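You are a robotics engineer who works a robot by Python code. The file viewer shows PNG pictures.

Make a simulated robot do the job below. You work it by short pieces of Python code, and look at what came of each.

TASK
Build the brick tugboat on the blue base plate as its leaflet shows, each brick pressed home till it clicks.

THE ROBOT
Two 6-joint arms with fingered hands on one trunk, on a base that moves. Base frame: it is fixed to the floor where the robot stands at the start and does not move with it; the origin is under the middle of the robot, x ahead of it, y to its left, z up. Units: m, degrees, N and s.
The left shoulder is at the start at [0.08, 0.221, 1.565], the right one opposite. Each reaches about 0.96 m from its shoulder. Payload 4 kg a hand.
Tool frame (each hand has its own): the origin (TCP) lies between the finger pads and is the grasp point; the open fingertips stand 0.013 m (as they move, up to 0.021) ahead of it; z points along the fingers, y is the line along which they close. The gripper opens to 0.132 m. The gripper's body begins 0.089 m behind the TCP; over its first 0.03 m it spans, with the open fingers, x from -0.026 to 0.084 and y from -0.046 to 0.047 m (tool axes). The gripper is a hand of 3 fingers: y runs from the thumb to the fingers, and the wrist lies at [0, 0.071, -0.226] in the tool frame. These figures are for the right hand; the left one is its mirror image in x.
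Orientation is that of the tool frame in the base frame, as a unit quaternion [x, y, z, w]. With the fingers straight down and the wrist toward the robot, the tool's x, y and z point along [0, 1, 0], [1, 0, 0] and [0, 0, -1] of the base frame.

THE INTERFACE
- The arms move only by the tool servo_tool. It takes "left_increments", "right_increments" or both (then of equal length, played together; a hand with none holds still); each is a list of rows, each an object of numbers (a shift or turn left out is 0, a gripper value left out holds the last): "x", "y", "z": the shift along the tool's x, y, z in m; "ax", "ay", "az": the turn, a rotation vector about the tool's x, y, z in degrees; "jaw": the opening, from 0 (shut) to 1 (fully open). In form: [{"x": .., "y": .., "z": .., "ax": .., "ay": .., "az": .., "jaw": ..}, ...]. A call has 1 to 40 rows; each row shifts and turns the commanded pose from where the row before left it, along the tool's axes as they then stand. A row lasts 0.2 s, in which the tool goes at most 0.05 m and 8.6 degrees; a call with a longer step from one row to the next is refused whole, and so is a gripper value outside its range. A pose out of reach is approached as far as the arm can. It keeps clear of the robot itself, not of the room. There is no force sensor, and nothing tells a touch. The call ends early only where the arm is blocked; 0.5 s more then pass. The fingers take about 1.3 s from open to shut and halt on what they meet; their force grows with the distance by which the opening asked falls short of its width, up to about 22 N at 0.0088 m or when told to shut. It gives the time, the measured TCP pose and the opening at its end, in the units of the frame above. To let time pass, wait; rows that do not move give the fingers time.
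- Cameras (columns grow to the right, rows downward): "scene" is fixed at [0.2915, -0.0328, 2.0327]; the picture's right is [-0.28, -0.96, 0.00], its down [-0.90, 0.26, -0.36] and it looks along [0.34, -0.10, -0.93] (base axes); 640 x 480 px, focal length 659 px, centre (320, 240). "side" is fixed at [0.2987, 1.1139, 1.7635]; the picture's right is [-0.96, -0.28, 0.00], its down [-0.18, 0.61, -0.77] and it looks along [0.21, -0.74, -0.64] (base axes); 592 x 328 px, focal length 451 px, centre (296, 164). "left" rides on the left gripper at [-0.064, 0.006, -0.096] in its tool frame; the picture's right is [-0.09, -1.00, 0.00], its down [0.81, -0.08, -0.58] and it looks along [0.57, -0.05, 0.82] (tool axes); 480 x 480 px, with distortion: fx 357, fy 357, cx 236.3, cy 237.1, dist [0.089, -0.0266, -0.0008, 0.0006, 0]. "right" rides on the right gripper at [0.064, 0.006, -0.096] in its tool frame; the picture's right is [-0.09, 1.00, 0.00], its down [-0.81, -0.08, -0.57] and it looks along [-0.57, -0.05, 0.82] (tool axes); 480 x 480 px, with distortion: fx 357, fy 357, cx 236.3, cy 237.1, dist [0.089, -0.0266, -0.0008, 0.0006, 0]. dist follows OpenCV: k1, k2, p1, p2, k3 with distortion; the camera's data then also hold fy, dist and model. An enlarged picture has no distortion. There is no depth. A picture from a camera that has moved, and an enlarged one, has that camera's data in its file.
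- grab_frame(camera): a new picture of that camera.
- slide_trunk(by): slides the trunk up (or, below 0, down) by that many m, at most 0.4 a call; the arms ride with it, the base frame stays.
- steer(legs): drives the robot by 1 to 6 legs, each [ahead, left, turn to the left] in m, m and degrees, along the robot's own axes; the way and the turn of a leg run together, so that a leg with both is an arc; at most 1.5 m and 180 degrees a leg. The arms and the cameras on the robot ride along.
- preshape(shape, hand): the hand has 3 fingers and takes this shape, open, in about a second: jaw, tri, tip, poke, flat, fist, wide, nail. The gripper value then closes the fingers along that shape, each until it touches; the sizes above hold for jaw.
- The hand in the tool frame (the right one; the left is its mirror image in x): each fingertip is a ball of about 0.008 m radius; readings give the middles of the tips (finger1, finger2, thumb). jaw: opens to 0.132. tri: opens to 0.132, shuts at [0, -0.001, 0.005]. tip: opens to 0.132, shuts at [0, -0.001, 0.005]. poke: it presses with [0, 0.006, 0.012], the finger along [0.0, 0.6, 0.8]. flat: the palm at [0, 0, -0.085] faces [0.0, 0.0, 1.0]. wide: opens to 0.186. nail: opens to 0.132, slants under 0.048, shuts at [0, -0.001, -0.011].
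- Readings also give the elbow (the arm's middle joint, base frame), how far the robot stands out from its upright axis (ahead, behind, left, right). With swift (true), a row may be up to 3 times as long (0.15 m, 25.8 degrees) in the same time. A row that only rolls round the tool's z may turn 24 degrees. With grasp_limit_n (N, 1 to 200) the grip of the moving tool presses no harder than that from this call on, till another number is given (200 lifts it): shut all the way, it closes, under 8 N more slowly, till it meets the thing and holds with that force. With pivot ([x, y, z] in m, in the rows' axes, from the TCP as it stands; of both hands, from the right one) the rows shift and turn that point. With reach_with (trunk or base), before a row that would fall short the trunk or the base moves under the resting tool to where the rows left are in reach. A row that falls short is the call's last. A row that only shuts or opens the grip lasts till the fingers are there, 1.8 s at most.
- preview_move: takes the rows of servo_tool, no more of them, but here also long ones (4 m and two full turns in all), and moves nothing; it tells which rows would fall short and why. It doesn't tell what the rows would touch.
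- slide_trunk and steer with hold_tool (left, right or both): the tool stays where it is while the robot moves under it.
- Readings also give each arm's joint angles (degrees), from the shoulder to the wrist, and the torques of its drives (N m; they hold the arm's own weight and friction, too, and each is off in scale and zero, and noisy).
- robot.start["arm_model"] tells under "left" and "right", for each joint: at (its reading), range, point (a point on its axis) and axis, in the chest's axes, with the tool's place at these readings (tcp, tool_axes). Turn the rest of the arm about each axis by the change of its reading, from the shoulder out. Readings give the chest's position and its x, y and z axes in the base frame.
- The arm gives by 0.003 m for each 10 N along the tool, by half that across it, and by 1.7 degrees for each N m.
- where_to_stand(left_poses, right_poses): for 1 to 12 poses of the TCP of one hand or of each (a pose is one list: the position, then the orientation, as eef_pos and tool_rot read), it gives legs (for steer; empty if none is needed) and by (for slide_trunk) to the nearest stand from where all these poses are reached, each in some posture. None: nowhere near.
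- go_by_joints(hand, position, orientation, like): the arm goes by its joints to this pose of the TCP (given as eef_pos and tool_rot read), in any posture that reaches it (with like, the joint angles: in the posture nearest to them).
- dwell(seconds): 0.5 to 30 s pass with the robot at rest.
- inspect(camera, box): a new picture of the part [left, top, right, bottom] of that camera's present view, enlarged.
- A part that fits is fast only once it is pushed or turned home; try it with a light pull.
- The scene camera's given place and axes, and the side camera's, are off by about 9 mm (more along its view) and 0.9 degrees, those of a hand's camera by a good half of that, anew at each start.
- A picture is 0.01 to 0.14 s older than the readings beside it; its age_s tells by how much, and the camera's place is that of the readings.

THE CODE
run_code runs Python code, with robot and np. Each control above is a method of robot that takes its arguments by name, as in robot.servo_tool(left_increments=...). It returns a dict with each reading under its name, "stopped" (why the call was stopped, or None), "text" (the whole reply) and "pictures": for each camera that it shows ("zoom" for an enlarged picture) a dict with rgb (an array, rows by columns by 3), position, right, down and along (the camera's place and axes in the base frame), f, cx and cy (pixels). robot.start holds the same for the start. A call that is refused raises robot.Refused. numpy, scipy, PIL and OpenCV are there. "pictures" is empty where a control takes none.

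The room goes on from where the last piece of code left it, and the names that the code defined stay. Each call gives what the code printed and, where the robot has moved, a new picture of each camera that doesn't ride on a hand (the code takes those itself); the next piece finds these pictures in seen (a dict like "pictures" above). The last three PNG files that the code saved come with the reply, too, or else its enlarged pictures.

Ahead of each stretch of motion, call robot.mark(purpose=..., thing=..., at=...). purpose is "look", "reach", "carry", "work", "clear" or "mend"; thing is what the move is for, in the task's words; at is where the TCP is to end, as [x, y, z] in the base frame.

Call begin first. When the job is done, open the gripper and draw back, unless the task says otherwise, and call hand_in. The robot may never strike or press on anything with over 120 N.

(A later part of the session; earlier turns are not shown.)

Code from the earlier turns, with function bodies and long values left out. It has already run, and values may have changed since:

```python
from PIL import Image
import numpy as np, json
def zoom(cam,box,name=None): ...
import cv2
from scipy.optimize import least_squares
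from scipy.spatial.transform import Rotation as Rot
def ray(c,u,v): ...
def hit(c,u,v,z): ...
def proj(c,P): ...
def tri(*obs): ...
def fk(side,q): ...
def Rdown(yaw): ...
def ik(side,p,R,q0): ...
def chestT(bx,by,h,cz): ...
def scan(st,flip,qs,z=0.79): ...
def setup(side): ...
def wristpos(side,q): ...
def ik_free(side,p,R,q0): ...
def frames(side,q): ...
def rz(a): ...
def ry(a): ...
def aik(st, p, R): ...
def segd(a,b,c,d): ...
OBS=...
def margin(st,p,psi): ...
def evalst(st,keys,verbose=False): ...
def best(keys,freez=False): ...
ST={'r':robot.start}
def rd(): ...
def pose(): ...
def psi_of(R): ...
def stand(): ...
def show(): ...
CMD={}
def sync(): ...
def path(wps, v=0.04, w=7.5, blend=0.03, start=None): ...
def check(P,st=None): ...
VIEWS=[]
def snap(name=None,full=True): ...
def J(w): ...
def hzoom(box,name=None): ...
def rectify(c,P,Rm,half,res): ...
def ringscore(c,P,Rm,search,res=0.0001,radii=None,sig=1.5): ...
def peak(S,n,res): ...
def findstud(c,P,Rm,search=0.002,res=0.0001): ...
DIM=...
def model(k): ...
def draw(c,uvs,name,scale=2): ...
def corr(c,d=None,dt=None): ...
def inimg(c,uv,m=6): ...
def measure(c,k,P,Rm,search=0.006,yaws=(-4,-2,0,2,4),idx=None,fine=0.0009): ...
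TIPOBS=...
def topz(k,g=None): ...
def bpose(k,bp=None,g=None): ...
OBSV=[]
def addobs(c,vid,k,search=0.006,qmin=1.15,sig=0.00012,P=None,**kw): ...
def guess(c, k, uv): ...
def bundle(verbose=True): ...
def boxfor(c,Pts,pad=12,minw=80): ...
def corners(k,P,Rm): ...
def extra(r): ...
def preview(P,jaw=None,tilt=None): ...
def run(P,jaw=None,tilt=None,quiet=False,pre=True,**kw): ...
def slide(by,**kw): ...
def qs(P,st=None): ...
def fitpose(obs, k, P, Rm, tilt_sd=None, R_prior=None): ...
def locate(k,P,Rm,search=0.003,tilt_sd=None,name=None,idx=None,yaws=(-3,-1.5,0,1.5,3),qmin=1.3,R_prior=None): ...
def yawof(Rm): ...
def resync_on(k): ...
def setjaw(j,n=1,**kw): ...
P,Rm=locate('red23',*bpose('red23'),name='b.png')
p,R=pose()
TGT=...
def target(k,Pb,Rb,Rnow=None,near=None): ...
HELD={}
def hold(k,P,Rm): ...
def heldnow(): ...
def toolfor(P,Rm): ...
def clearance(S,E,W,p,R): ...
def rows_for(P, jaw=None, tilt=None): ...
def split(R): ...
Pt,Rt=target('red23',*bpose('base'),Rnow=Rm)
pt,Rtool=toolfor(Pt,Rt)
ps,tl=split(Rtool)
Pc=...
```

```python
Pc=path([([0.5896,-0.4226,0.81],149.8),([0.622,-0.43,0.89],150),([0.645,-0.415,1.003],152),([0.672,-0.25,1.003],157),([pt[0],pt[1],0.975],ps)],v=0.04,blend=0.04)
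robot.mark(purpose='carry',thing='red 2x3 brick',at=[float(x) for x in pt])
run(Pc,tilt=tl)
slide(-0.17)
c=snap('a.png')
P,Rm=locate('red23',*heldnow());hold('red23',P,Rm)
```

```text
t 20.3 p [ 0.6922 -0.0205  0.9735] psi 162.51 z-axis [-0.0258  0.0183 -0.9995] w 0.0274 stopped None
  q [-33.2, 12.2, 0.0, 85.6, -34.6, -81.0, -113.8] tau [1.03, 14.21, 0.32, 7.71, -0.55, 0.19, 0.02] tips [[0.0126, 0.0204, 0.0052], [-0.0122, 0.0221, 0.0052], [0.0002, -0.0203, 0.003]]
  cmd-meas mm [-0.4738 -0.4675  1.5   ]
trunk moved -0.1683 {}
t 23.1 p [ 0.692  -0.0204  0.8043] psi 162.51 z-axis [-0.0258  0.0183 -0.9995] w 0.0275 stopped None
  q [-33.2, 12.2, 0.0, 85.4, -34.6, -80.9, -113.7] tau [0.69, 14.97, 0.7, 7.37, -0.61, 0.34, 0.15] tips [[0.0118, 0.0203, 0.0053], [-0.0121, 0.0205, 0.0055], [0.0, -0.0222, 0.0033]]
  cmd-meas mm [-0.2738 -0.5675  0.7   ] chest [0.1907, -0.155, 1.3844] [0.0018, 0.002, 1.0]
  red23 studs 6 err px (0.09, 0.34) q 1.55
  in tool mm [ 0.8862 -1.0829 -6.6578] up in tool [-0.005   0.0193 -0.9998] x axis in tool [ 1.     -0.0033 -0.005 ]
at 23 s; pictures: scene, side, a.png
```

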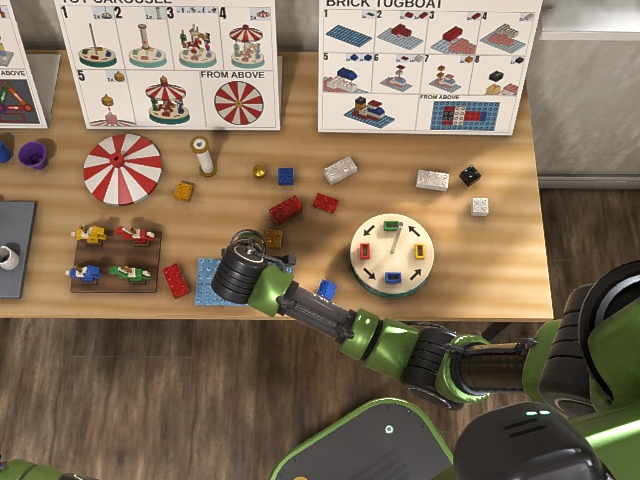

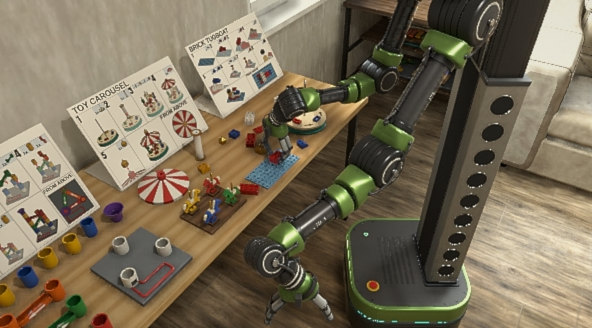

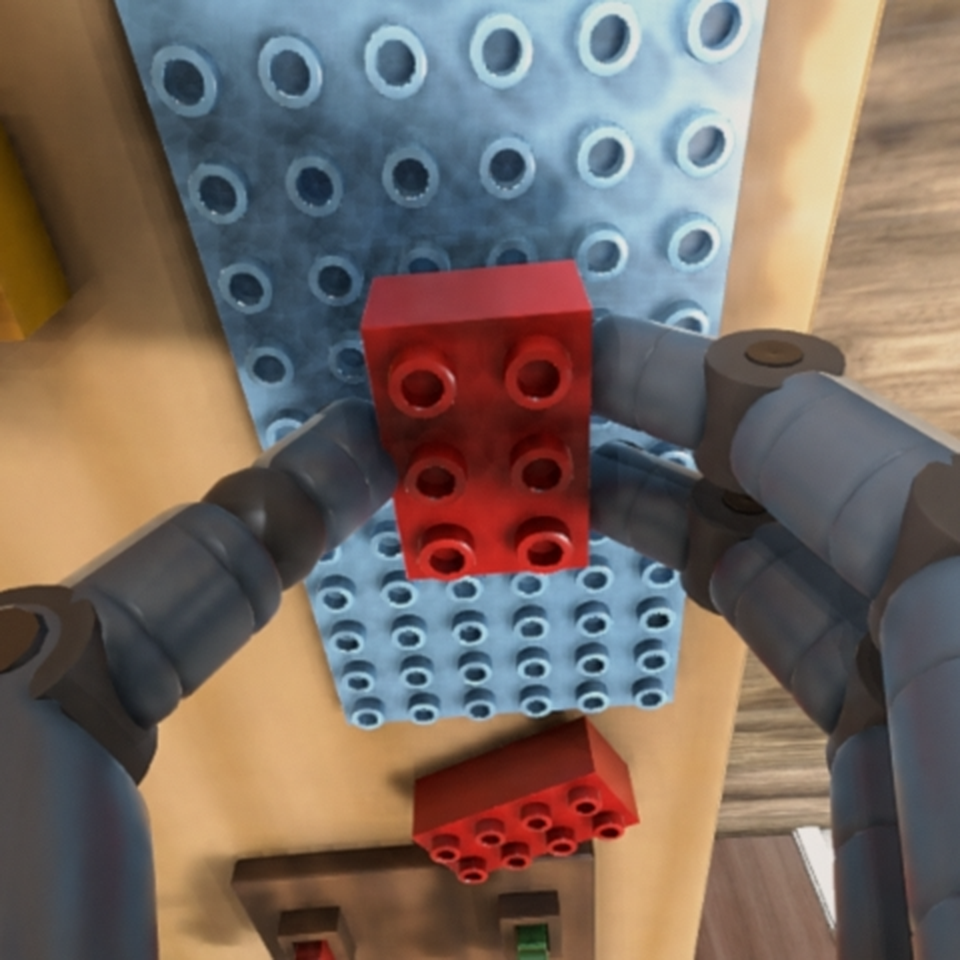

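```python
for c in VIEWS:
    Rc=np.array([c['right'],c['down'],c['along']]).T
    print(c['R'].T@(c['position']-c['tcp'])*1e3,(c['R'].T@Rc)[:,2],(c['R'].T@Rc)[:,0],c['position'],c['tcp'])
```

```text
[ 62.3252   5.5532 -96.1849] [-0.573  -0.0544  0.8179] [-0.0938  0.9956  0.0003] [ 0.7491 -0.6149  1.0561] [ 0.7597 -0.6767  0.96  ]
[ 63.5183   6.1051 -96.1626] [-0.5717 -0.0562  0.8185] [-0.095   0.9955  0.0019] [ 0.5802 -0.4802  1.0565] [ 0.6444 -0.481   0.9606]
[ 65.5175   5.6221 -95.3434] [-0.5732 -0.0541  0.8176] [-0.0904  0.996   0.0026] [ 0.562  -0.4737  1.0469] [ 0.5999 -0.4206  0.9512]
[ 63.0917   5.2498 -96.3711] [-0.5724 -0.0519  0.8184] [-0.0925  0.9958 -0.0016] [ 0.5593 -0.475   1.0234] [ 0.5958 -0.4237  0.9268]
[ 64.3303   4.4907 -94.2163] [-0.5733 -0.053   0.8177] [-0.0927  0.9957 -0.0005] [ 0.5536 -0.4776  0.903 ] [ 0.5902 -0.4243  0.8089]
[ 64.3303   4.4907 -94.2163] [-0.5733 -0.053   0.8177] [-0.0927  0.9957 -0.0005] [ 0.5536 -0.4776  0.903 ] [ 0.5902 -0.4243  0.8089]
[ 65.4612   4.0528 -97.2178] [-0.5725 -0.0536  0.8181] [-0.0935  0.9956 -0.0002] [ 0.5521 -0.4761  0.8755] [ 0.5889 -0.4216  0.7784]
[ 65.4612   4.0528 -97.2178] [-0.5725 -0.0536  0.8181] [-0.0935  0.9956 -0.0002] [ 0.5521 -0.4761  0.8755] [ 0.5889 -0.4216  0.7784]
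[ 65.3076   4.7369 -95.3371] [-0.5723 -0.051   0.8185] [-0.0906  0.9958 -0.0013] [ 0.6703 -0.083   0.8991] [ 0.692  -0.0204  0.8043]
[ 65.3076   4.7369 -95.3371] [-0.5723 -0.051   0.8185] [-0.0906  0.9958 -0.0013] [ 0.6703 -0.083   0.8991] [ 0.692  -0.0204  0.8043]
at 23 s; pictures: none, as the robot has not moved
```

```python
al=np.array([-0.5725,-0.0535,0.8181]);al/=np.linalg.norm(al);rt=np.array([al[1],-al[0],0]);rt/=np.linalg.norm(rt);RM=np.array([rt,np.cross(al,rt),al]).T;PM=np.array([0.0641,0.0056,-0.0959])
print(RM.T)
def tcp_from(c):
    Rc=np.array([c['right'],c['down'],c['along']]).T;U,_,Vt=np.linalg.svd(Rc);R=U@Vt@RM.T
    return np.array(c['position'])-R@PM,R
def pose():
    if ST.get('pr') is not ST['r']:
        ST['pose']=tcp_from(robot.grab_frame(camera='right')['pictures']['right']);ST['pr']=ST['r']
    return ST['pose'][0].copy(),ST['pose'][1].copy()
for c in VIEWS+[o[0] for o in OBSV if o[1]!='S']+[t[0] for t in TIPOBS]: c['tcp'],c['R']=tcp_from(c)
for c in VIEWS: print(c['tcp'],round(psi_of(c['R']),2),c['R'][:,2])
TIPN=np.array([[0.0121,0.035,0.0056],[-0.012,0.035,0.0057],[0,-0.0362,0.004]])
for t in TIPOBS: t[0]['tips']=TIPN
def locate_base(Pb,Rb,search=0.003,name=None,qmin=1.45,skip=()):
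    c=snap();M=model('base');obs=[];tiles=[]
    boxes=[[60,0,260,200],[200,0,400,200],[120,140,380,400]]
    zs=[hzoom(b) for b in boxes];ccs=[corr(z) for z in zs]
    idx=[i for i in range(72) if (i//6,i%6) not in skip]
    for it in range(2):
        obs=[]
        for cc in ccs:
            m=measure(cc,'base',Pb,Rb,search if it==0 else 0,yaws=(-1,0,1),idx=idx,fine=0.001 if it==0 else 0.0005)
            obs+=[(cc,i,uv) for i,uv,q in m if q>(qmin if it==0 else qmin-0.2)]
        if it==1: obs=[(cc,i,uv) for cc,i,uv in obs if np.linalg.norm(proj(cc,Pb+Rb@M[i])[0]-uv)<1.5]
        Pb,Rb,e=fitpose(obs,'base',Pb,Rb)
    if name:
        for z,cc in zip(zs,ccs):
            im=z['rgb'].copy()
            for c2,i,uv in obs:
                if c2 is cc: cv2.circle(im,(int(uv[0]),int(uv[1])),2,(0,255,0),-1)
            tiles.append(im)
        Image.fromarray(np.hstack(tiles)).save(name)
    print('  base studs',len(obs),'err',e,'P',Pb,'yaw %.2f'%yawof(Rb),'up',Rb[:,2])
    ST['baseobs']=[(zs[[id(x) for x in ccs].index(id(cc))],i,uv) for cc,i,uv in obs]
    return Pb,Rb
Pb,Rb=locate_base(*bpose('base'),name='a.png')
for z,i,uv in ST['baseobs']: OBSV.append((z,5,'base',i,uv,1.0))
zA=hzoom([195,350,325,480]);addobs(zA,5,'redA',search=0.003)
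bundle()
```

```text
[[-0.093   0.9957  0.    ]
 [-0.8146 -0.0761 -0.575 ]
 [-0.5725 -0.0535  0.8181]]
[ 0.76   -0.6785  0.9603] 14.91 [-0.0015 -0.0022 -1.    ]
[ 0.6449 -0.4808  0.9608] 94.82 [ 0.0035 -0.0038 -1.    ]
[ 0.5993 -0.4218  0.9507] 149.33 [-0.0026 -0.0038 -1.    ]
[ 0.5964 -0.4229  0.9272] 149.21 [-0.005  -0.0014 -1.    ]
[ 0.591  -0.425   0.8073] 149.61 [ 0.0018  0.0019 -1.    ]
[ 0.591  -0.425   0.8073] 149.61 [ 0.0018  0.0019 -1.    ]
[ 0.5895 -0.4236  0.7797] 149.56 [ 0.0015  0.0011 -1.    ]
[ 0.5895 -0.4236  0.7797] 149.56 [ 0.0015  0.0011 -1.    ]
[ 0.6922 -0.0217  0.8037] 162.65 [-0.0273  0.0183 -0.9995]
[ 0.6922 -0.0217  0.8037] 162.65 [-0.0273  0.0183 -0.9995]
  base studs 46 err (0.11, 0.73) P [ 0.7003 -0.0009  0.7719] yaw -107.25 up [0.0011 0.0013 1.    ]
redA 5 8 of 8 [1.76 1.77 1.7  1.84 1.75 1.9  1.9  1.82]
S redA 0.17; S redB 0.1; S red23 0.14; S whiteA 0.1; S whiteB 0.09; S blue 0.15; S slope 0.0; S white22 0.13; S plate23 0.1; S orA 0.11; S orB 0.12; S black 0.15; S base 0.14; 1 white22 0.29; 1 whiteB 0.3; 1 black 0.44; 2 red23 0.12; 2 white22 0.08; 2 whiteB 0.12; 2 whiteA 0.09; 2 redB 0.13; 2 plate23 0.14; 2 blue 0.14; 2 base 0.12; 3 red23 0.23; 4 red23 0.22; 5 base 0.27; 5 base 0.33; 5 base 0.17; 5 redA 0.17; tip 0 [-0.52 -0.51 -0.16  0.12  0.32  0.46  0.35]
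tip 1 [-0.03  0.12  0.16  0.18  0.07 -0.06 -0.15]
tip 2 [ 0.11  0.21  0.13 -0.01  0.06 -0.06 -0.17]
hand [-2.1413 -0.9079  3.2214] [-0.4761 -0.1561 -0.6531] sd [0.3868 0.3494 1.1469] [0.0812 0.094  0.0987]
scene [ 3.6197 -9.9419  7.7385] [-0.9481  0.0809  0.1394]
{'table': np.float64(0.75911726113758), 'hb': 0.0237, 'hbase': np.float64(0.010939336468589193), 'hpl': np.float64(0.010938477911704773)} [0.0011 0.0001 0.0001] [0.0081 0.0091] 0.9994139926341186
1 [ 0.0617 -0.2754 -0.232 ] [-0.0546  0.0634  0.0228]
2 [ 0.1205 -0.194   0.0387] [ 0.077   0.022  -0.0432]
3 [-0.0986 -0.3037 -0.1961] [-0.0467  0.013   0.0114]
4 [-0.1038  0.6429  0.8345] [ 0.0201 -0.0071 -0.0029]
5 [ 0.004   0.2662 -0.1844] [ 0.0554 -0.0323  0.0072]
redA [0.7388 0.1294] -170.86
redB [ 0.8249 -0.1214] -75.27
red23 [ 0.5893 -0.423 ] -120.32
whiteA [ 0.8789 -0.2549] -76.08
whiteB [ 0.8022 -0.434 ] -115.7
blue [ 0.8978 -0.1407] -104.95
slope [ 0.6362 -0.1531] -125.83
white22 [ 0.7178 -0.5072] -109.34
plate23 [ 0.8184 -0.2048] -127.96
orA [ 0.7712 -0.0793] -110.2
orB [0.9233 0.0726] -122.86
black [ 0.7896 -0.5139] -71.02
base [ 0.7001 -0.001 ] -107.34
at 23 s; pictures: a.png
```

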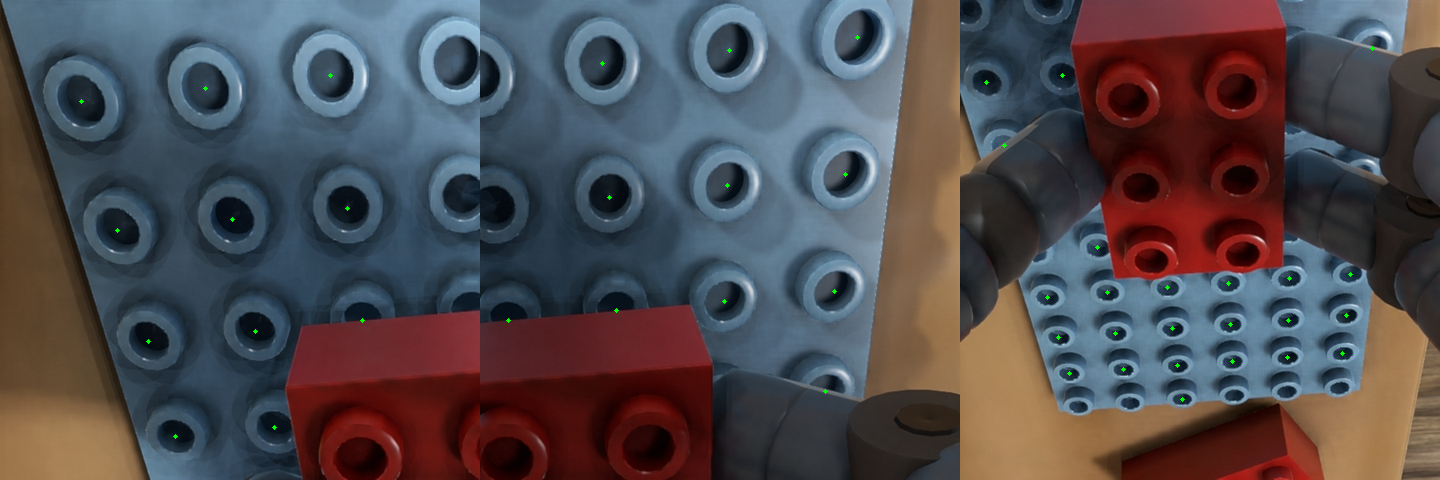

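```python
NOW={}
def rel(k,name=None,bname=None,**kw):
    Pb,Rb=NOW.get('base',bpose('base'));Pb,Rb=locate_base(Pb,Rb,name=bname)
    P,Rm=locate(k,*heldnow(),name=name,**kw);hold(k,P,Rm)
    Pt,Rt=target(k,Pb,Rb,Rm);NOW.update(base=(Pb,Rb),brick=(P,Rm),tgt=(Pt,Rt))
    e=Rb.T@(P-Pt)*1e3;a=np.degrees(Rb.T@Rot.from_matrix(Rm@Rt.T).as_rotvec())
    print('  >> offset U,V,up mm',e.round(2),'turn deg',a.round(2));NOW['e'],NOW['a']=e,a
    return e,a
def goto(p,R,n=2,jaw=None,quiet=False,wts=None,**kw):
    p0,R0=CMD['p'],CMD['R'];rv=Rot.from_matrix(R0.T@R).as_rotvec();rows=[];pp,Rp=p0,R0
    fs=np.arange(1,n+1)/n if wts is None else np.cumsum(wts)/np.sum(wts)
    for f in fs:
        pn=p0+(p-p0)*f;Rn=R0@Rot.from_rotvec(rv*f).as_matrix()
        d=Rp.T@(pn-pp);a=np.degrees(Rot.from_matrix(Rp.T@Rn).as_rotvec())
        row=dict(x=d[0],y=d[1],z=d[2],ax=a[0],ay=a[1],az=a[2])
        if jaw is not None: row['jaw']=jaw
        rows.append({k:float(x) for k,x in row.items()});pp,Rp=pn,Rn
    r=robot.servo_tool(right_increments=rows,**kw);ST['r']=r;CMD['p'],CMD['R']=p.copy(),R.copy()
    if jaw is not None: CMD['jaw']=jaw
    ex=extra(r)
    if ex: print('EXTRA',ex)
    if not quiet: show();print('  cmd-meas mm',(CMD['p']-pose()[0])*1000)
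    if r['stopped'] or any('out of reach' in k for k in ex):
        sync();raise RuntimeError('stopped: '+r['text'])
    return r
def aim(dz):
    Pt,Rt=NOW['tgt'];pw,Rw=toolfor(Pt+NOW['base'][1][:,2]*dz,Rt);p,R=pose()
    return CMD['p']+(pw-p),Rw@R.T@CMD['R']
def dz(d,n=2,**kw): return goto(CMD['p']+np.array([0,0,d]),CMD['R'],n,**kw)
rel('red23')
robot.mark(purpose='carry',thing='red 2x3 brick',at=[float(x) for x in aim(0)[0]])
goto(*aim(0.007),n=3)
rel('red23');snap('a.png');
```

```text
base studs 47 err (0.1, 0.75) P [ 0.7    -0.0013  0.7702] yaw -107.33 up [0.0004 0.0009 1.    ]
  red23 studs 6 err px (0.08, 0.39) q 1.55
  in tool mm [ 0.1535 -0.3816 -5.5254] up in tool [-0.0047  0.0202 -0.9998] x axis in tool [ 1.      0.0002 -0.0047]
  >> offset U,V,up mm [-1.86 -0.87 19.8 ] turn deg [-0.64  0.32 -0.04]
t 24.2 p [ 0.6928 -0.0241  0.791 ] psi 162.68 z-axis [-0.0231  0.0057 -0.9997] w 0.0282 stopped None
  q [-33.3, 12.2, 0.0, 83.3, -35.5, -79.4, -112.6] tau [0.79, 13.88, 0.67, 7.11, -0.63, 0.32, 0.11] tips [[0.0118, 0.0203, 0.0053], [-0.0121, 0.0205, 0.0055], [-0.0002, -0.0227, 0.0037]]
  cmd-meas mm [-0.7614  1.0543  1.1847]
  base studs 42 err (0.09, 0.47) P [ 0.7    -0.0013  0.7704] yaw -107.29 up [0.0018 0.001  1.    ]
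  red23 studs 6 err px (0.07, 0.5) q 1.53
  in tool mm [ 0.1511 -0.8697 -5.5122] up in tool [-0.0043  0.0075 -1.    ] x axis in tool [ 1.      0.0007 -0.0043]
  >> offset U,V,up mm [0.07 0.89 6.89] turn deg [-0.85 -0.24 -0.05]
at 24 s; pictures: scene, side, a.png
```

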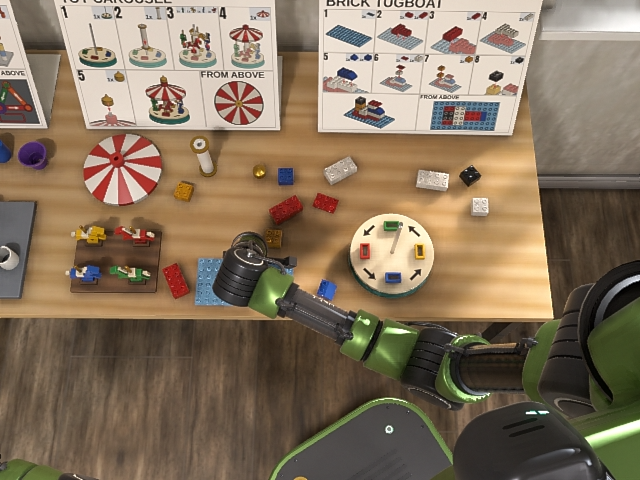

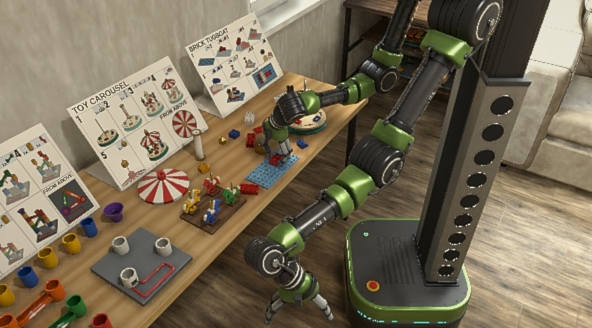

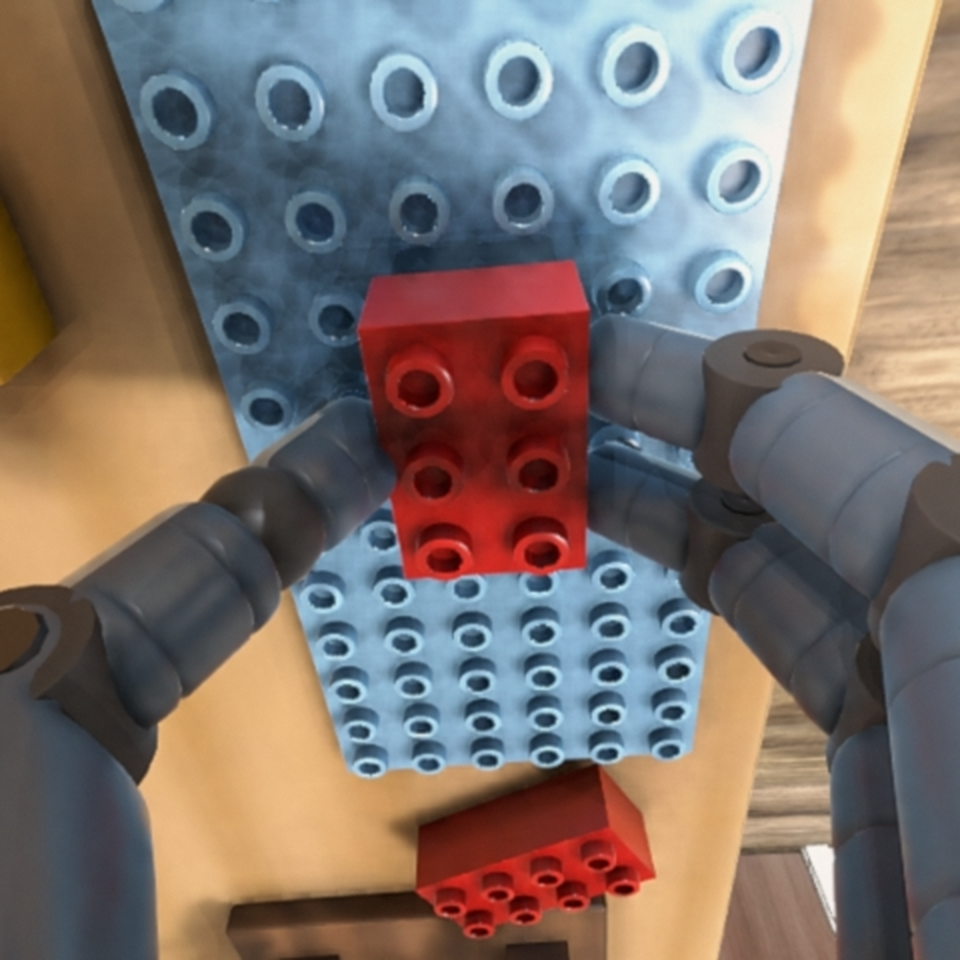

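```python
robot.mark(purpose='carry',thing='red 2x3 brick',at=[float(x) for x in aim(0)[0]])
p1,R1=aim(0.0055);p2,R2=aim(0.001)
def goseq(L,jaw=None,quiet=False,**kw):
    rows=[];pp,Rp=CMD['p'],CMD['R']
    for item in L:
        pn,Rn=item[:2]
        d=Rp.T@(pn-pp);a=np.degrees(Rot.from_matrix(Rp.T@Rn).as_rotvec())
        row=dict(x=d[0],y=d[1],z=d[2],ax=a[0],ay=a[1],az=a[2])
        if len(item)>2: row['jaw']=item[2];CMD['jaw']=item[2]
        rows.append({k:float(x) for k,x in row.items()});pp,Rp=pn,Rn
    r=robot.servo_tool(right_increments=rows,**kw);ST['r']=r;CMD['p'],CMD['R']=pp.copy(),Rp.copy()
    ex=extra(r)
    if ex: print('EXTRA',ex)
    if not quiet: show();print('  cmd-meas mm',(CMD['p']-pose()[0])*1000)
    if r['stopped'] or any('out of reach' in k for k in ex):
        sync();raise RuntimeError('stopped: '+r['text'])
    return r
goseq([(p1,R1),((p1+p2)/2,R2),(p2,R2)])
rel('red23');snap('a.png');
```

```text
t 25.1 p [ 0.6922 -0.0239  0.7866] psi 162.57 z-axis [-0.0015  0.0089 -1.    ] w 0.0283 stopped None
  q [-33.8, 11.7, 0.0, 83.0, -36.5, -78.3, -111.3] tau [-0.46, 12.67, 1.27, 5.64, -0.22, 0.28, 0.18] tips [[0.0123, 0.02, 0.0045], [-0.0121, 0.0205, 0.0055], [-0.0002, -0.0227, 0.0037]]
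  cmd-meas mm [-0.9066  1.1264 -0.3134]
  base studs 41 err (0.09, 0.74) P [ 0.7002 -0.0017  0.77  ] yaw -107.26 up [-0.0002  0.0006  1.    ]
  red23 studs 6 err px (0.08, 0.52) q 1.5
  in tool mm [ 0.1038 -1.0063 -5.8361] up in tool [-0.0106  0.0043 -0.9999] x axis in tool [ 0.9999 -0.0022 -0.0106]
  >> offset U,V,up mm [-0.29 -0.03  3.17] turn deg [-0.01 -0.11 -0.04]
at 25 s; pictures: scene, side, a.png
```

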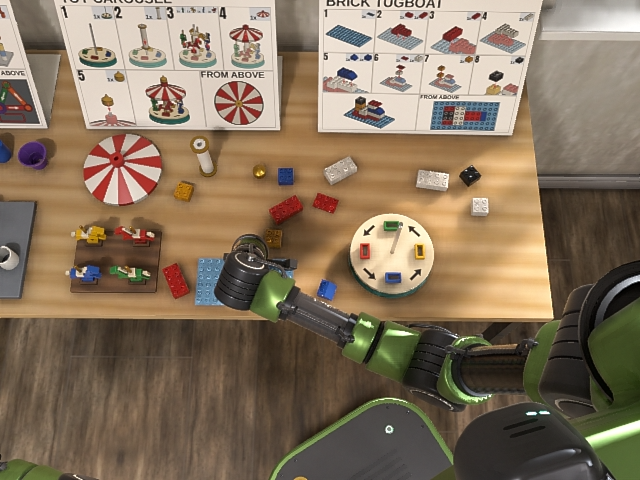

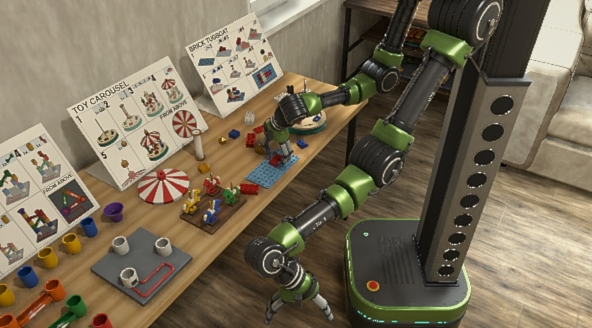

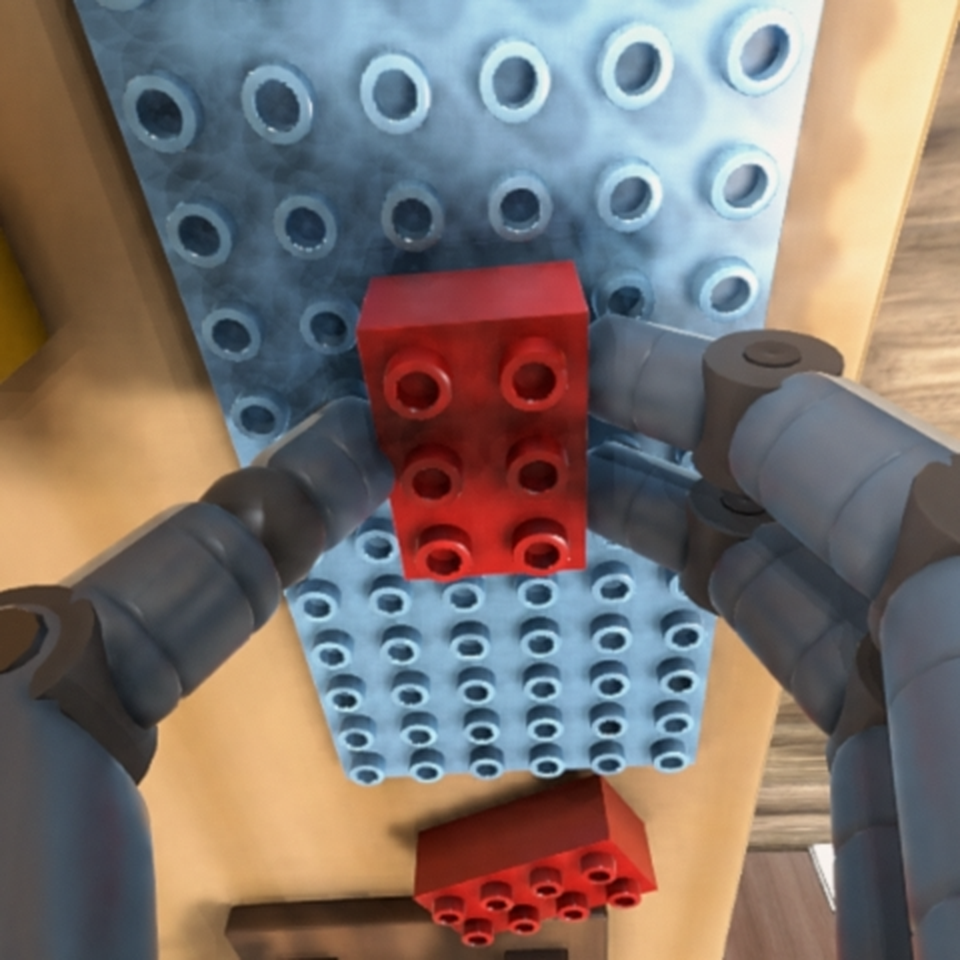

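```python
robot.mark(purpose='work',thing='red 2x3 brick',at=[float(x) for x in aim(0)[0]])
dz(-0.007,3)
rel('red23');snap('a.png');
```

```text
t 25.9 p [ 0.6926 -0.0227  0.7838] psi 162.60 z-axis [ 0.0023  0.0094 -1.    ] w 0.0288 stopped None
  q [-33.8, 11.9, 0.0, 82.1, -36.7, -77.7, -110.9] tau [0.52, 8.78, 0.54, 2.25, 0.32, 0.84, 0.49] tips [[0.0123, 0.02, 0.0045], [-0.0124, 0.0194, 0.0035], [0.0005, -0.0215, 0.0034]]
  cmd-meas mm [-1.343  -0.0279 -4.5345]
  base studs 42 err (0.09, 0.73) P [ 0.7003 -0.0011  0.7697] yaw -107.26 up [-0.0009  0.0002  1.    ]
  red23 studs 6 err px (0.13, 0.29) q 1.49
  in tool mm [-0.1977 -1.0324 -6.7445] up in tool [-0.0508 -0.0064 -0.9987] x axis in tool [ 0.9987 -0.0023 -0.0508]
  >> offset U,V,up mm [-1.18  0.14  1.7 ] turn deg [-0.46 -2.36 -0.02]
at 26 s; pictures: scene, side, a.png
```

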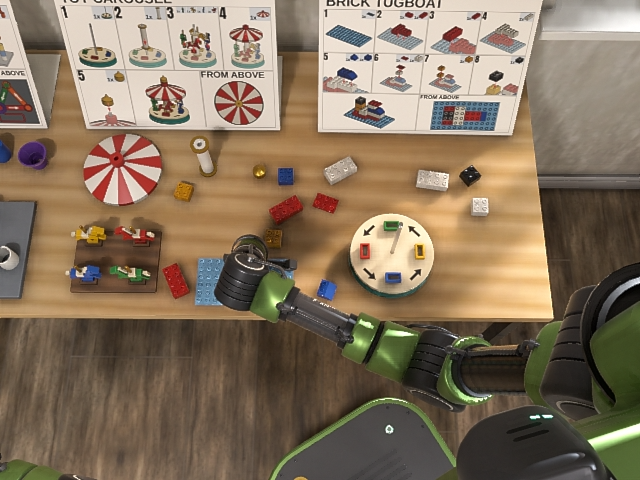

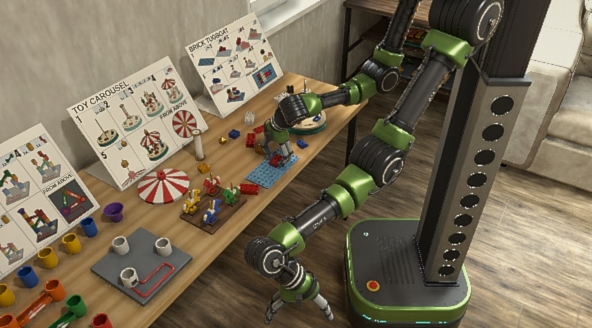

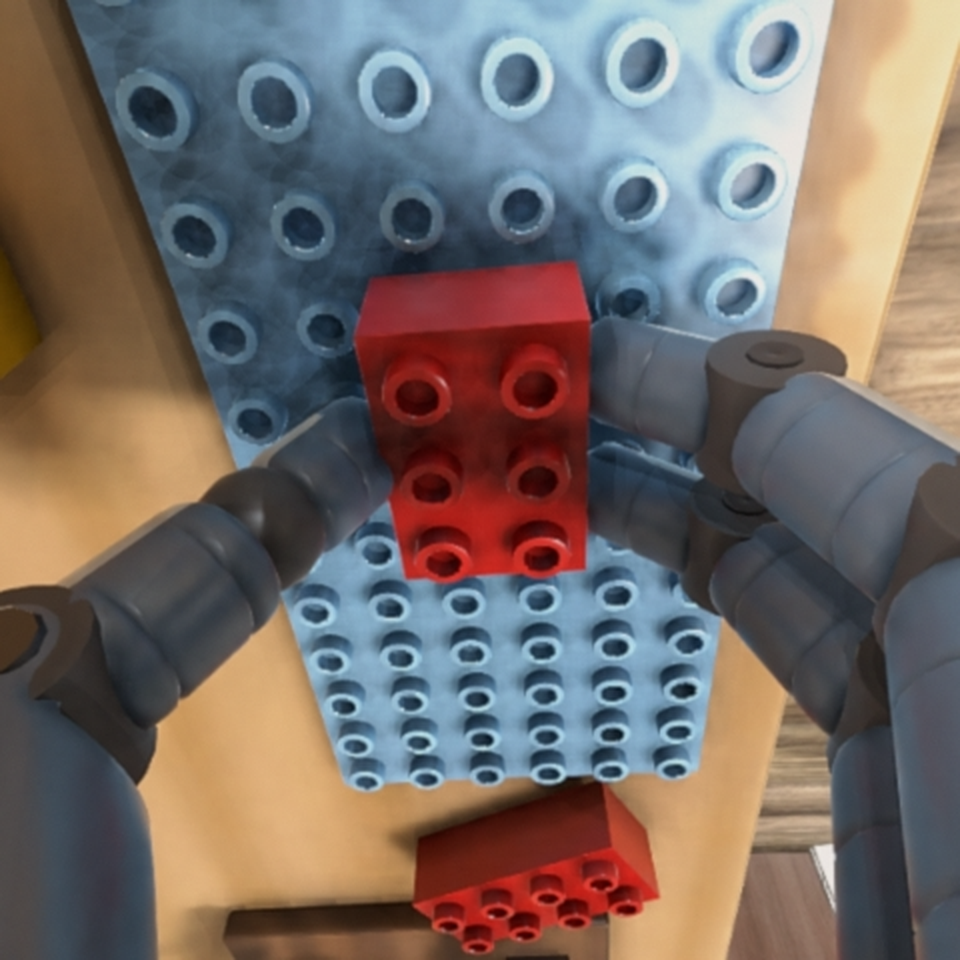

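```python
dz(-0.006,3)
rel('red23');snap('a.png');
```

```text
t 26.8 p [ 0.6927 -0.0227  0.7832] psi 162.62 z-axis [ 0.0057  0.0104 -0.9999] w 0.0296 stopped None
  q [-33.7, 12.0, 0.0, 81.6, -36.8, -77.3, -110.7] tau [0.4, 4.64, 0.51, -1.56, 1.19, 0.96, 0.63] tips [[0.0119, 0.0208, 0.0039], [-0.0121, 0.0209, 0.0033], [0.0, -0.0208, 0.0031]]
  cmd-meas mm [-1.4362 -0.0343 -9.8786]
  base studs 42 err (0.11, 1.05) P [ 0.6996 -0.0009  0.7698] yaw -107.25 up [-0.0002 -0.0001  1.    ]
  red23 studs 6 err px (0.12, 0.46) q 1.51
  in tool mm [-0.0931  0.0528 -7.1396] up in tool [-0.0557  0.0078 -0.9984] x axis in tool [ 0.9984 -0.0009 -0.0557]
  >> offset U,V,up mm [-1.14 -0.2   1.33] turn deg [ 0.56 -2.53 -0.07]
at 27 s; pictures: scene, side, a.png
```

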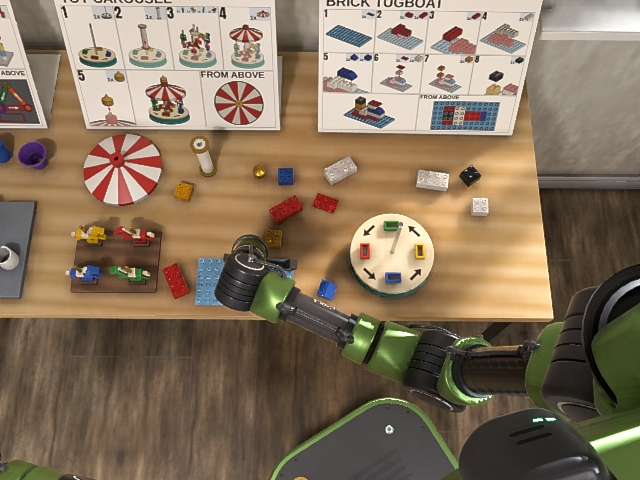

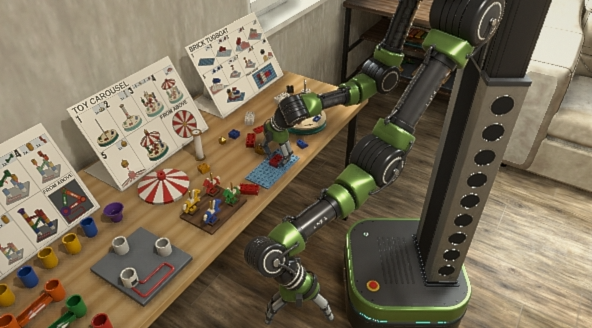

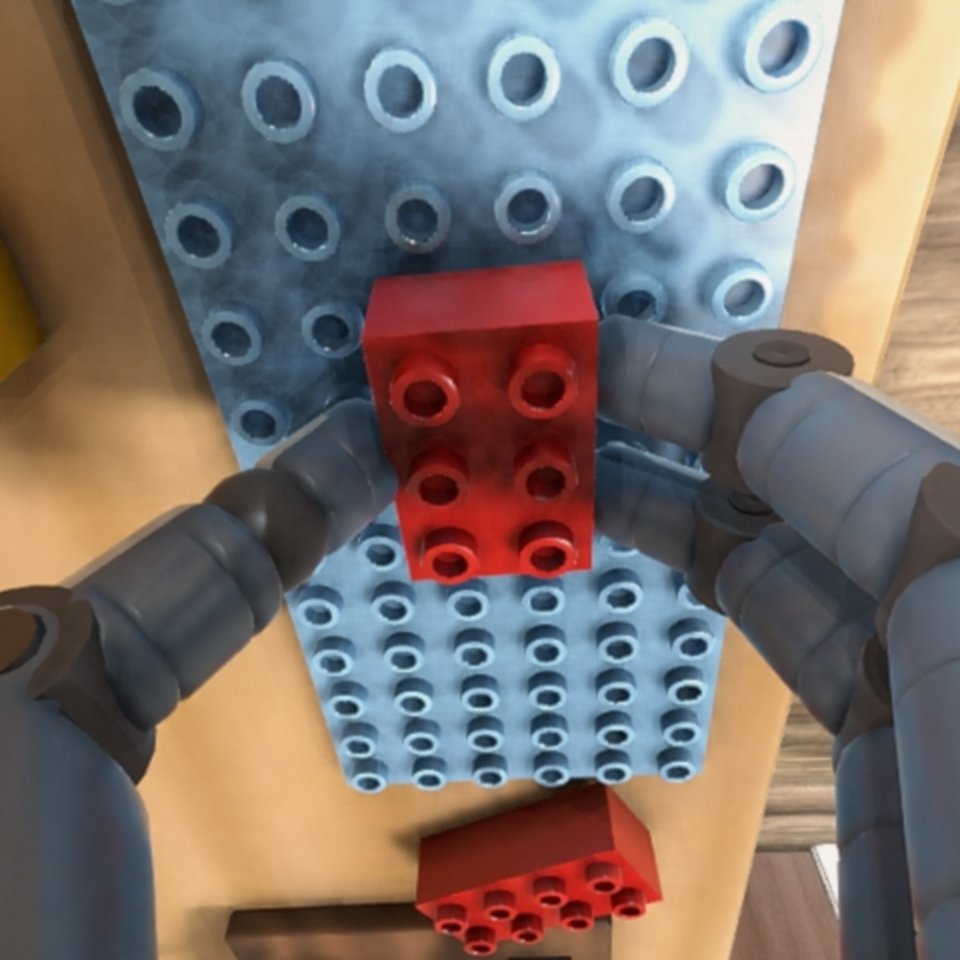

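```python
Rb=NOW['base'][1];U,V=Rb[:,0],Rb[:,1]
goto(CMD['p']+U*0.0015+np.array([0,0,-0.006]),Rot.from_rotvec(V*np.radians(1.0)).as_matrix()@CMD['R'],3)
rel('red23');snap('a.png');
```

```text
t 27.8 p [ 0.6934 -0.0224  0.7827] psi 162.68 z-axis [ 0.012   0.0233 -0.9997] w 0.0308 stopped None
  q [-33.5, 11.7, 0.0, 82.0, -36.5, -76.6, -110.4] tau [-1.28, -2.08, 0.71, -4.6, 1.93, 0.66, 0.71] tips [[0.0119, 0.0208, 0.0039], [-0.0121, 0.0209, 0.0033], [0.0009, -0.0212, 0.0018]]
  cmd-meas mm [ -2.5219  -1.8084 -15.4251]
  base studs 40 err (0.1, 0.92) P [ 0.7    -0.0003  0.7696] yaw -107.22 up [-0.0022 -0.0001  1.    ]
  red23 studs 6 err px (0.12, 0.35) q 1.5
  in tool mm [-0.3143  0.3894 -7.3253] up in tool [-0.067   0.0072 -0.9977] x axis in tool [ 0.9978 -0.001  -0.067 ]
  >> offset U,V,up mm [-1.15 -0.19  1.23] turn deg [ 0.55 -2.41 -0.04]
at 28 s; pictures: scene, side, a.png
```

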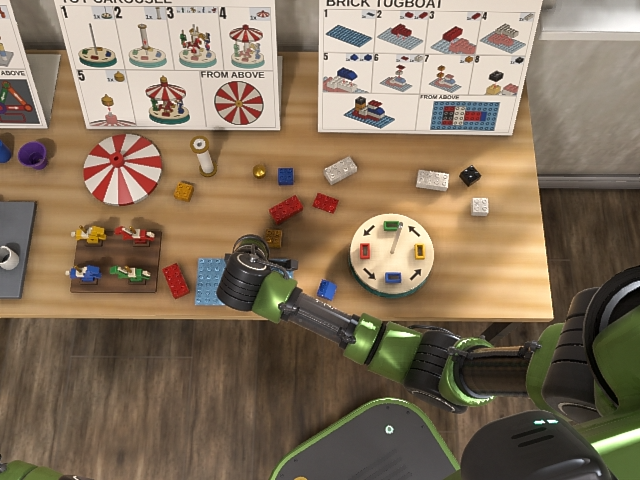

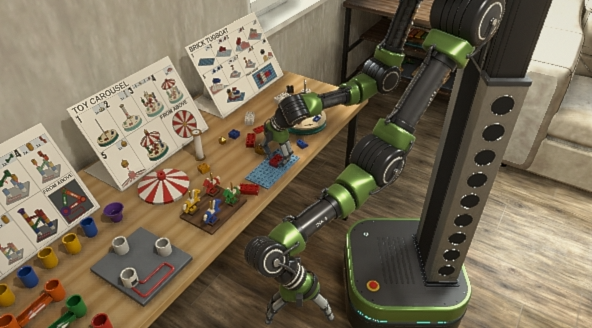

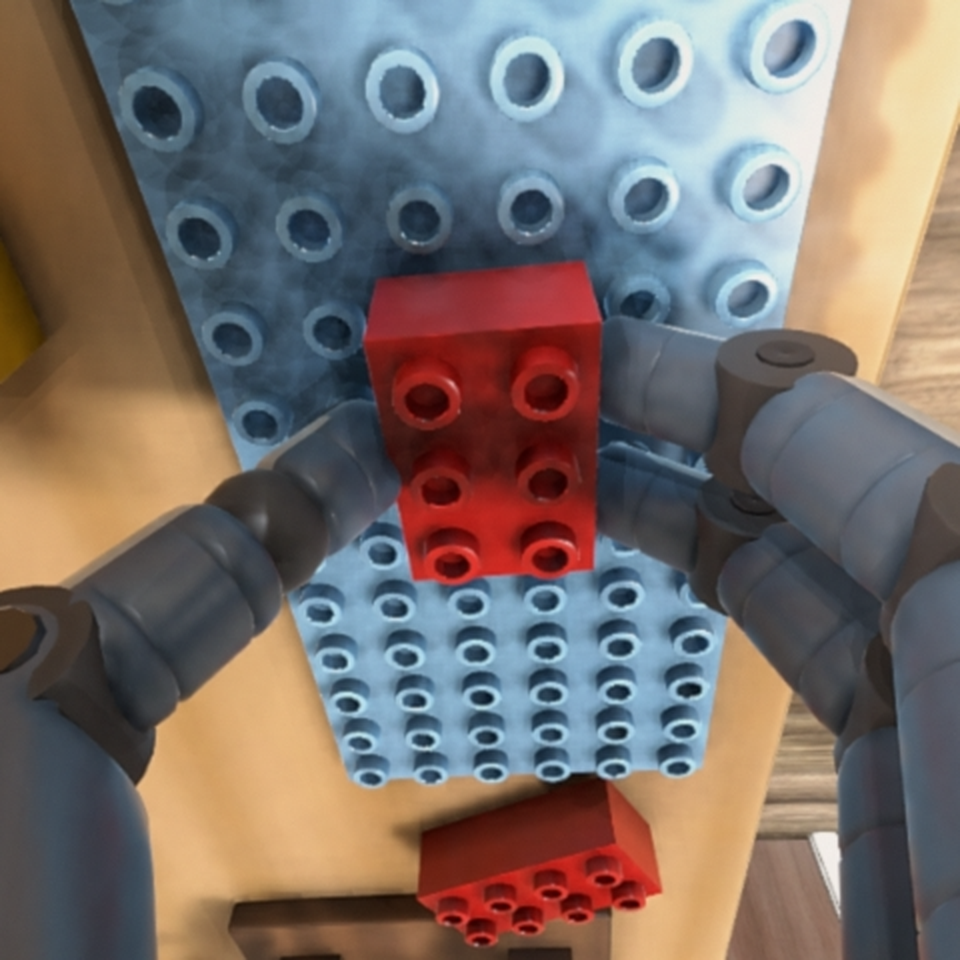

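```python
Pt,Rt=NOW['tgt'];Rl=Rdown(162.7)
off=np.array([-0.0008,0.001,0.001])   # commanded minus reached, in free air
pc=Pt+off+U*0.002
p0=CMD['p'].copy();pu=np.array([0.6915,-0.0228,0.7845])
robot.mark(purpose='work',thing='red 2x3 brick',at=[float(x) for x in pc+[0,0,0.013]])
goseq([((p0+pu)/2,Rl),(pu,Rl),(pu,Rl,J(0.040))],quiet=True)
ph=pc+[0,0,0.024]
goseq([((pu+ph)/2,Rl),(ph,Rl),(ph,Rl,J(0.002))])
snap('a.png')
Pb,Rb=locate_base(*NOW['base'])
```

```text
t 32.8 p [ 0.6926 -0.023   0.8134] psi 162.61 z-axis [ 0.0043 -0.0035 -1.    ] w 0.0002 stopped None
  q [-34.1, 11.8, 0.0, 87.0, -36.8, -82.0, -113.8] tau [0.18, 14.15, 0.31, 7.04, -0.69, 0.19, 0.08] tips [[0.0121, 0.0038, 0.0026], [-0.0123, 0.0031, 0.0025], [0.0, -0.0009, 0.0019]]
  cmd-meas mm [-1.1587 -1.1422  0.4093]
  base studs 40 err (0.13, 0.4) P [ 0.7004 -0.0008  0.7711] yaw -107.30 up [-0.0004  0.001   1.    ]
at 33 s; pictures: scene, side, a.png
```

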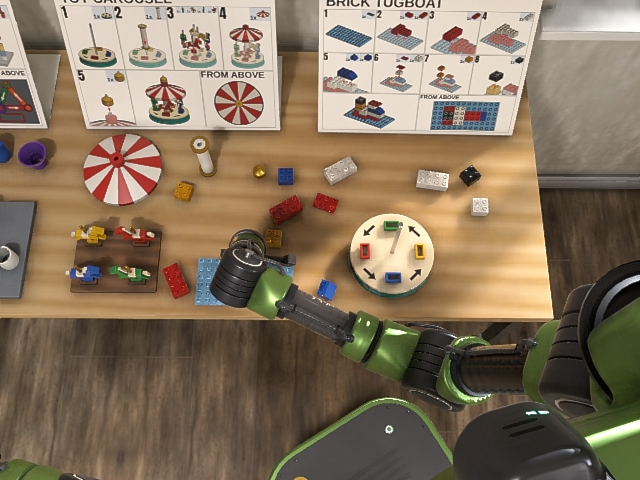

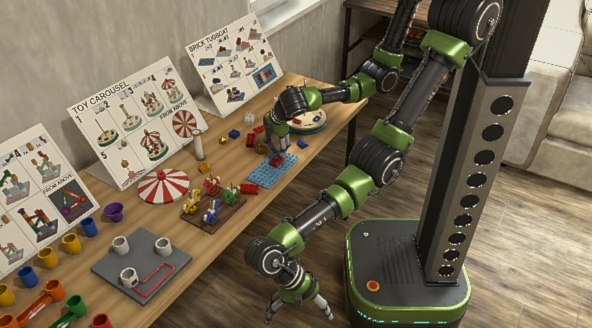

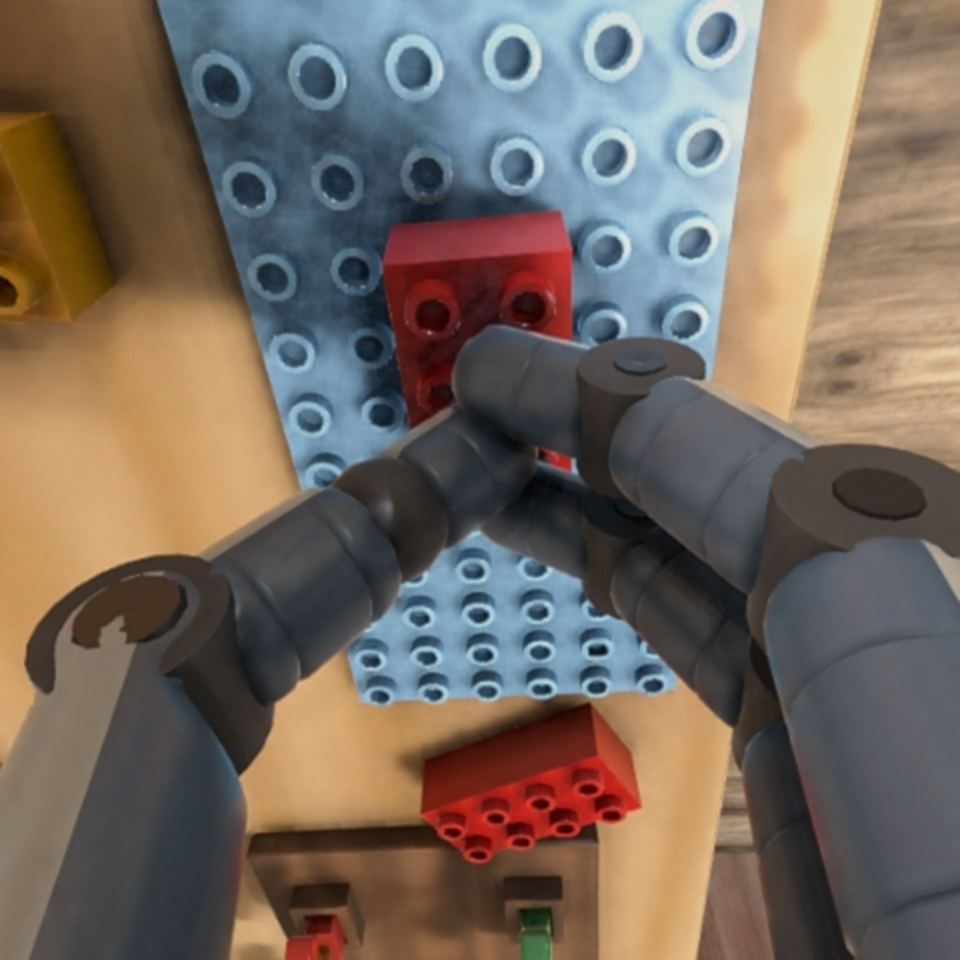

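```python
def seat(k,idx=None,name=None,tilt_sd=None,dzg=0.001,base=True):
    if base: NOW['base']=locate_base(*NOW['base'])
    Pb,Rb=NOW['base'];Pt,Rt=target(k,Pb,Rb,NOW['tgt'][1] if NOW.get('k',k)==k else None)
    P,Rm=locate(k,Pt+Rb[:,2]*dzg,Rt,search=0.002,yaws=(0,),idx=idx,name=name,tilt_sd=tilt_sd)
    M=model(k) if idx is None else model(k)[idx]
    print('  >> studs off (U,V,up mm)',((P+M@Rm.T-Pt-M@Rt.T)@Rb*1e3).round(2).tolist())
    a=np.degrees(Rb.T@Rot.from_matrix(Rm@Rt.T).as_rotvec());print('  >> centre',(Rb.T@(P-Pt)*1e3).round(2),'turn',a.round(2))
seat('red23',idx=[4,5],tilt_sd=3,base=False)
robot.mark(purpose='work',thing='red 2x3 brick',at=[float(x) for x in pc+[0,0,0.0105]])
goto(pc+[0.0005,-0.001,0.0105-0.014],Rl,wts=[3,3,2,2,1.5,1.5])
snap('a.png');seat('red23',idx=[4,5],tilt_sd=3,name='b.png')
```

```text
red23 studs 2 err px (0.0, 0.0) q 1.51
  >> studs off (U,V,up mm) [[-0.79, 0.31, 3.24], [-0.87, 0.31, 3.24]]
  >> centre [-0.83  0.23  3.24] turn [-0.    0.    0.27]
t 34.6 p [ 0.6943 -0.0237  0.7982] psi 162.79 z-axis [ 0.0065  0.0041 -1.    ] w 0.0002 stopped None
  q [-33.6, 12.0, 0.0, 84.1, -36.7, -79.2, -112.5] tau [-0.21, 2.03, 0.69, -1.94, 1.42, 0.68, 0.66] tips [[0.0113, 0.0005, 0.0026], [-0.0117, 0.0022, 0.0025], [0.0007, -0.0001, 0.0002]]
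  cmd-meas mm [ -2.3763  -1.4466 -11.8957]
  base studs 43 err (0.12, 0.53) P [ 0.7    -0.0002  0.7701] yaw -107.19 up [0.0006 0.0012 1.    ]
  red23 studs 2 err px (0.0, 0.0) q 1.41
  >> studs off (U,V,up mm) [[0.37, 0.02, 0.88], [0.41, 0.02, 0.88]]
  >> centre [0.39 0.06 0.88] turn [ 0.   -0.   -0.14]
at 35 s; pictures: scene, side, a.png, b.png
```

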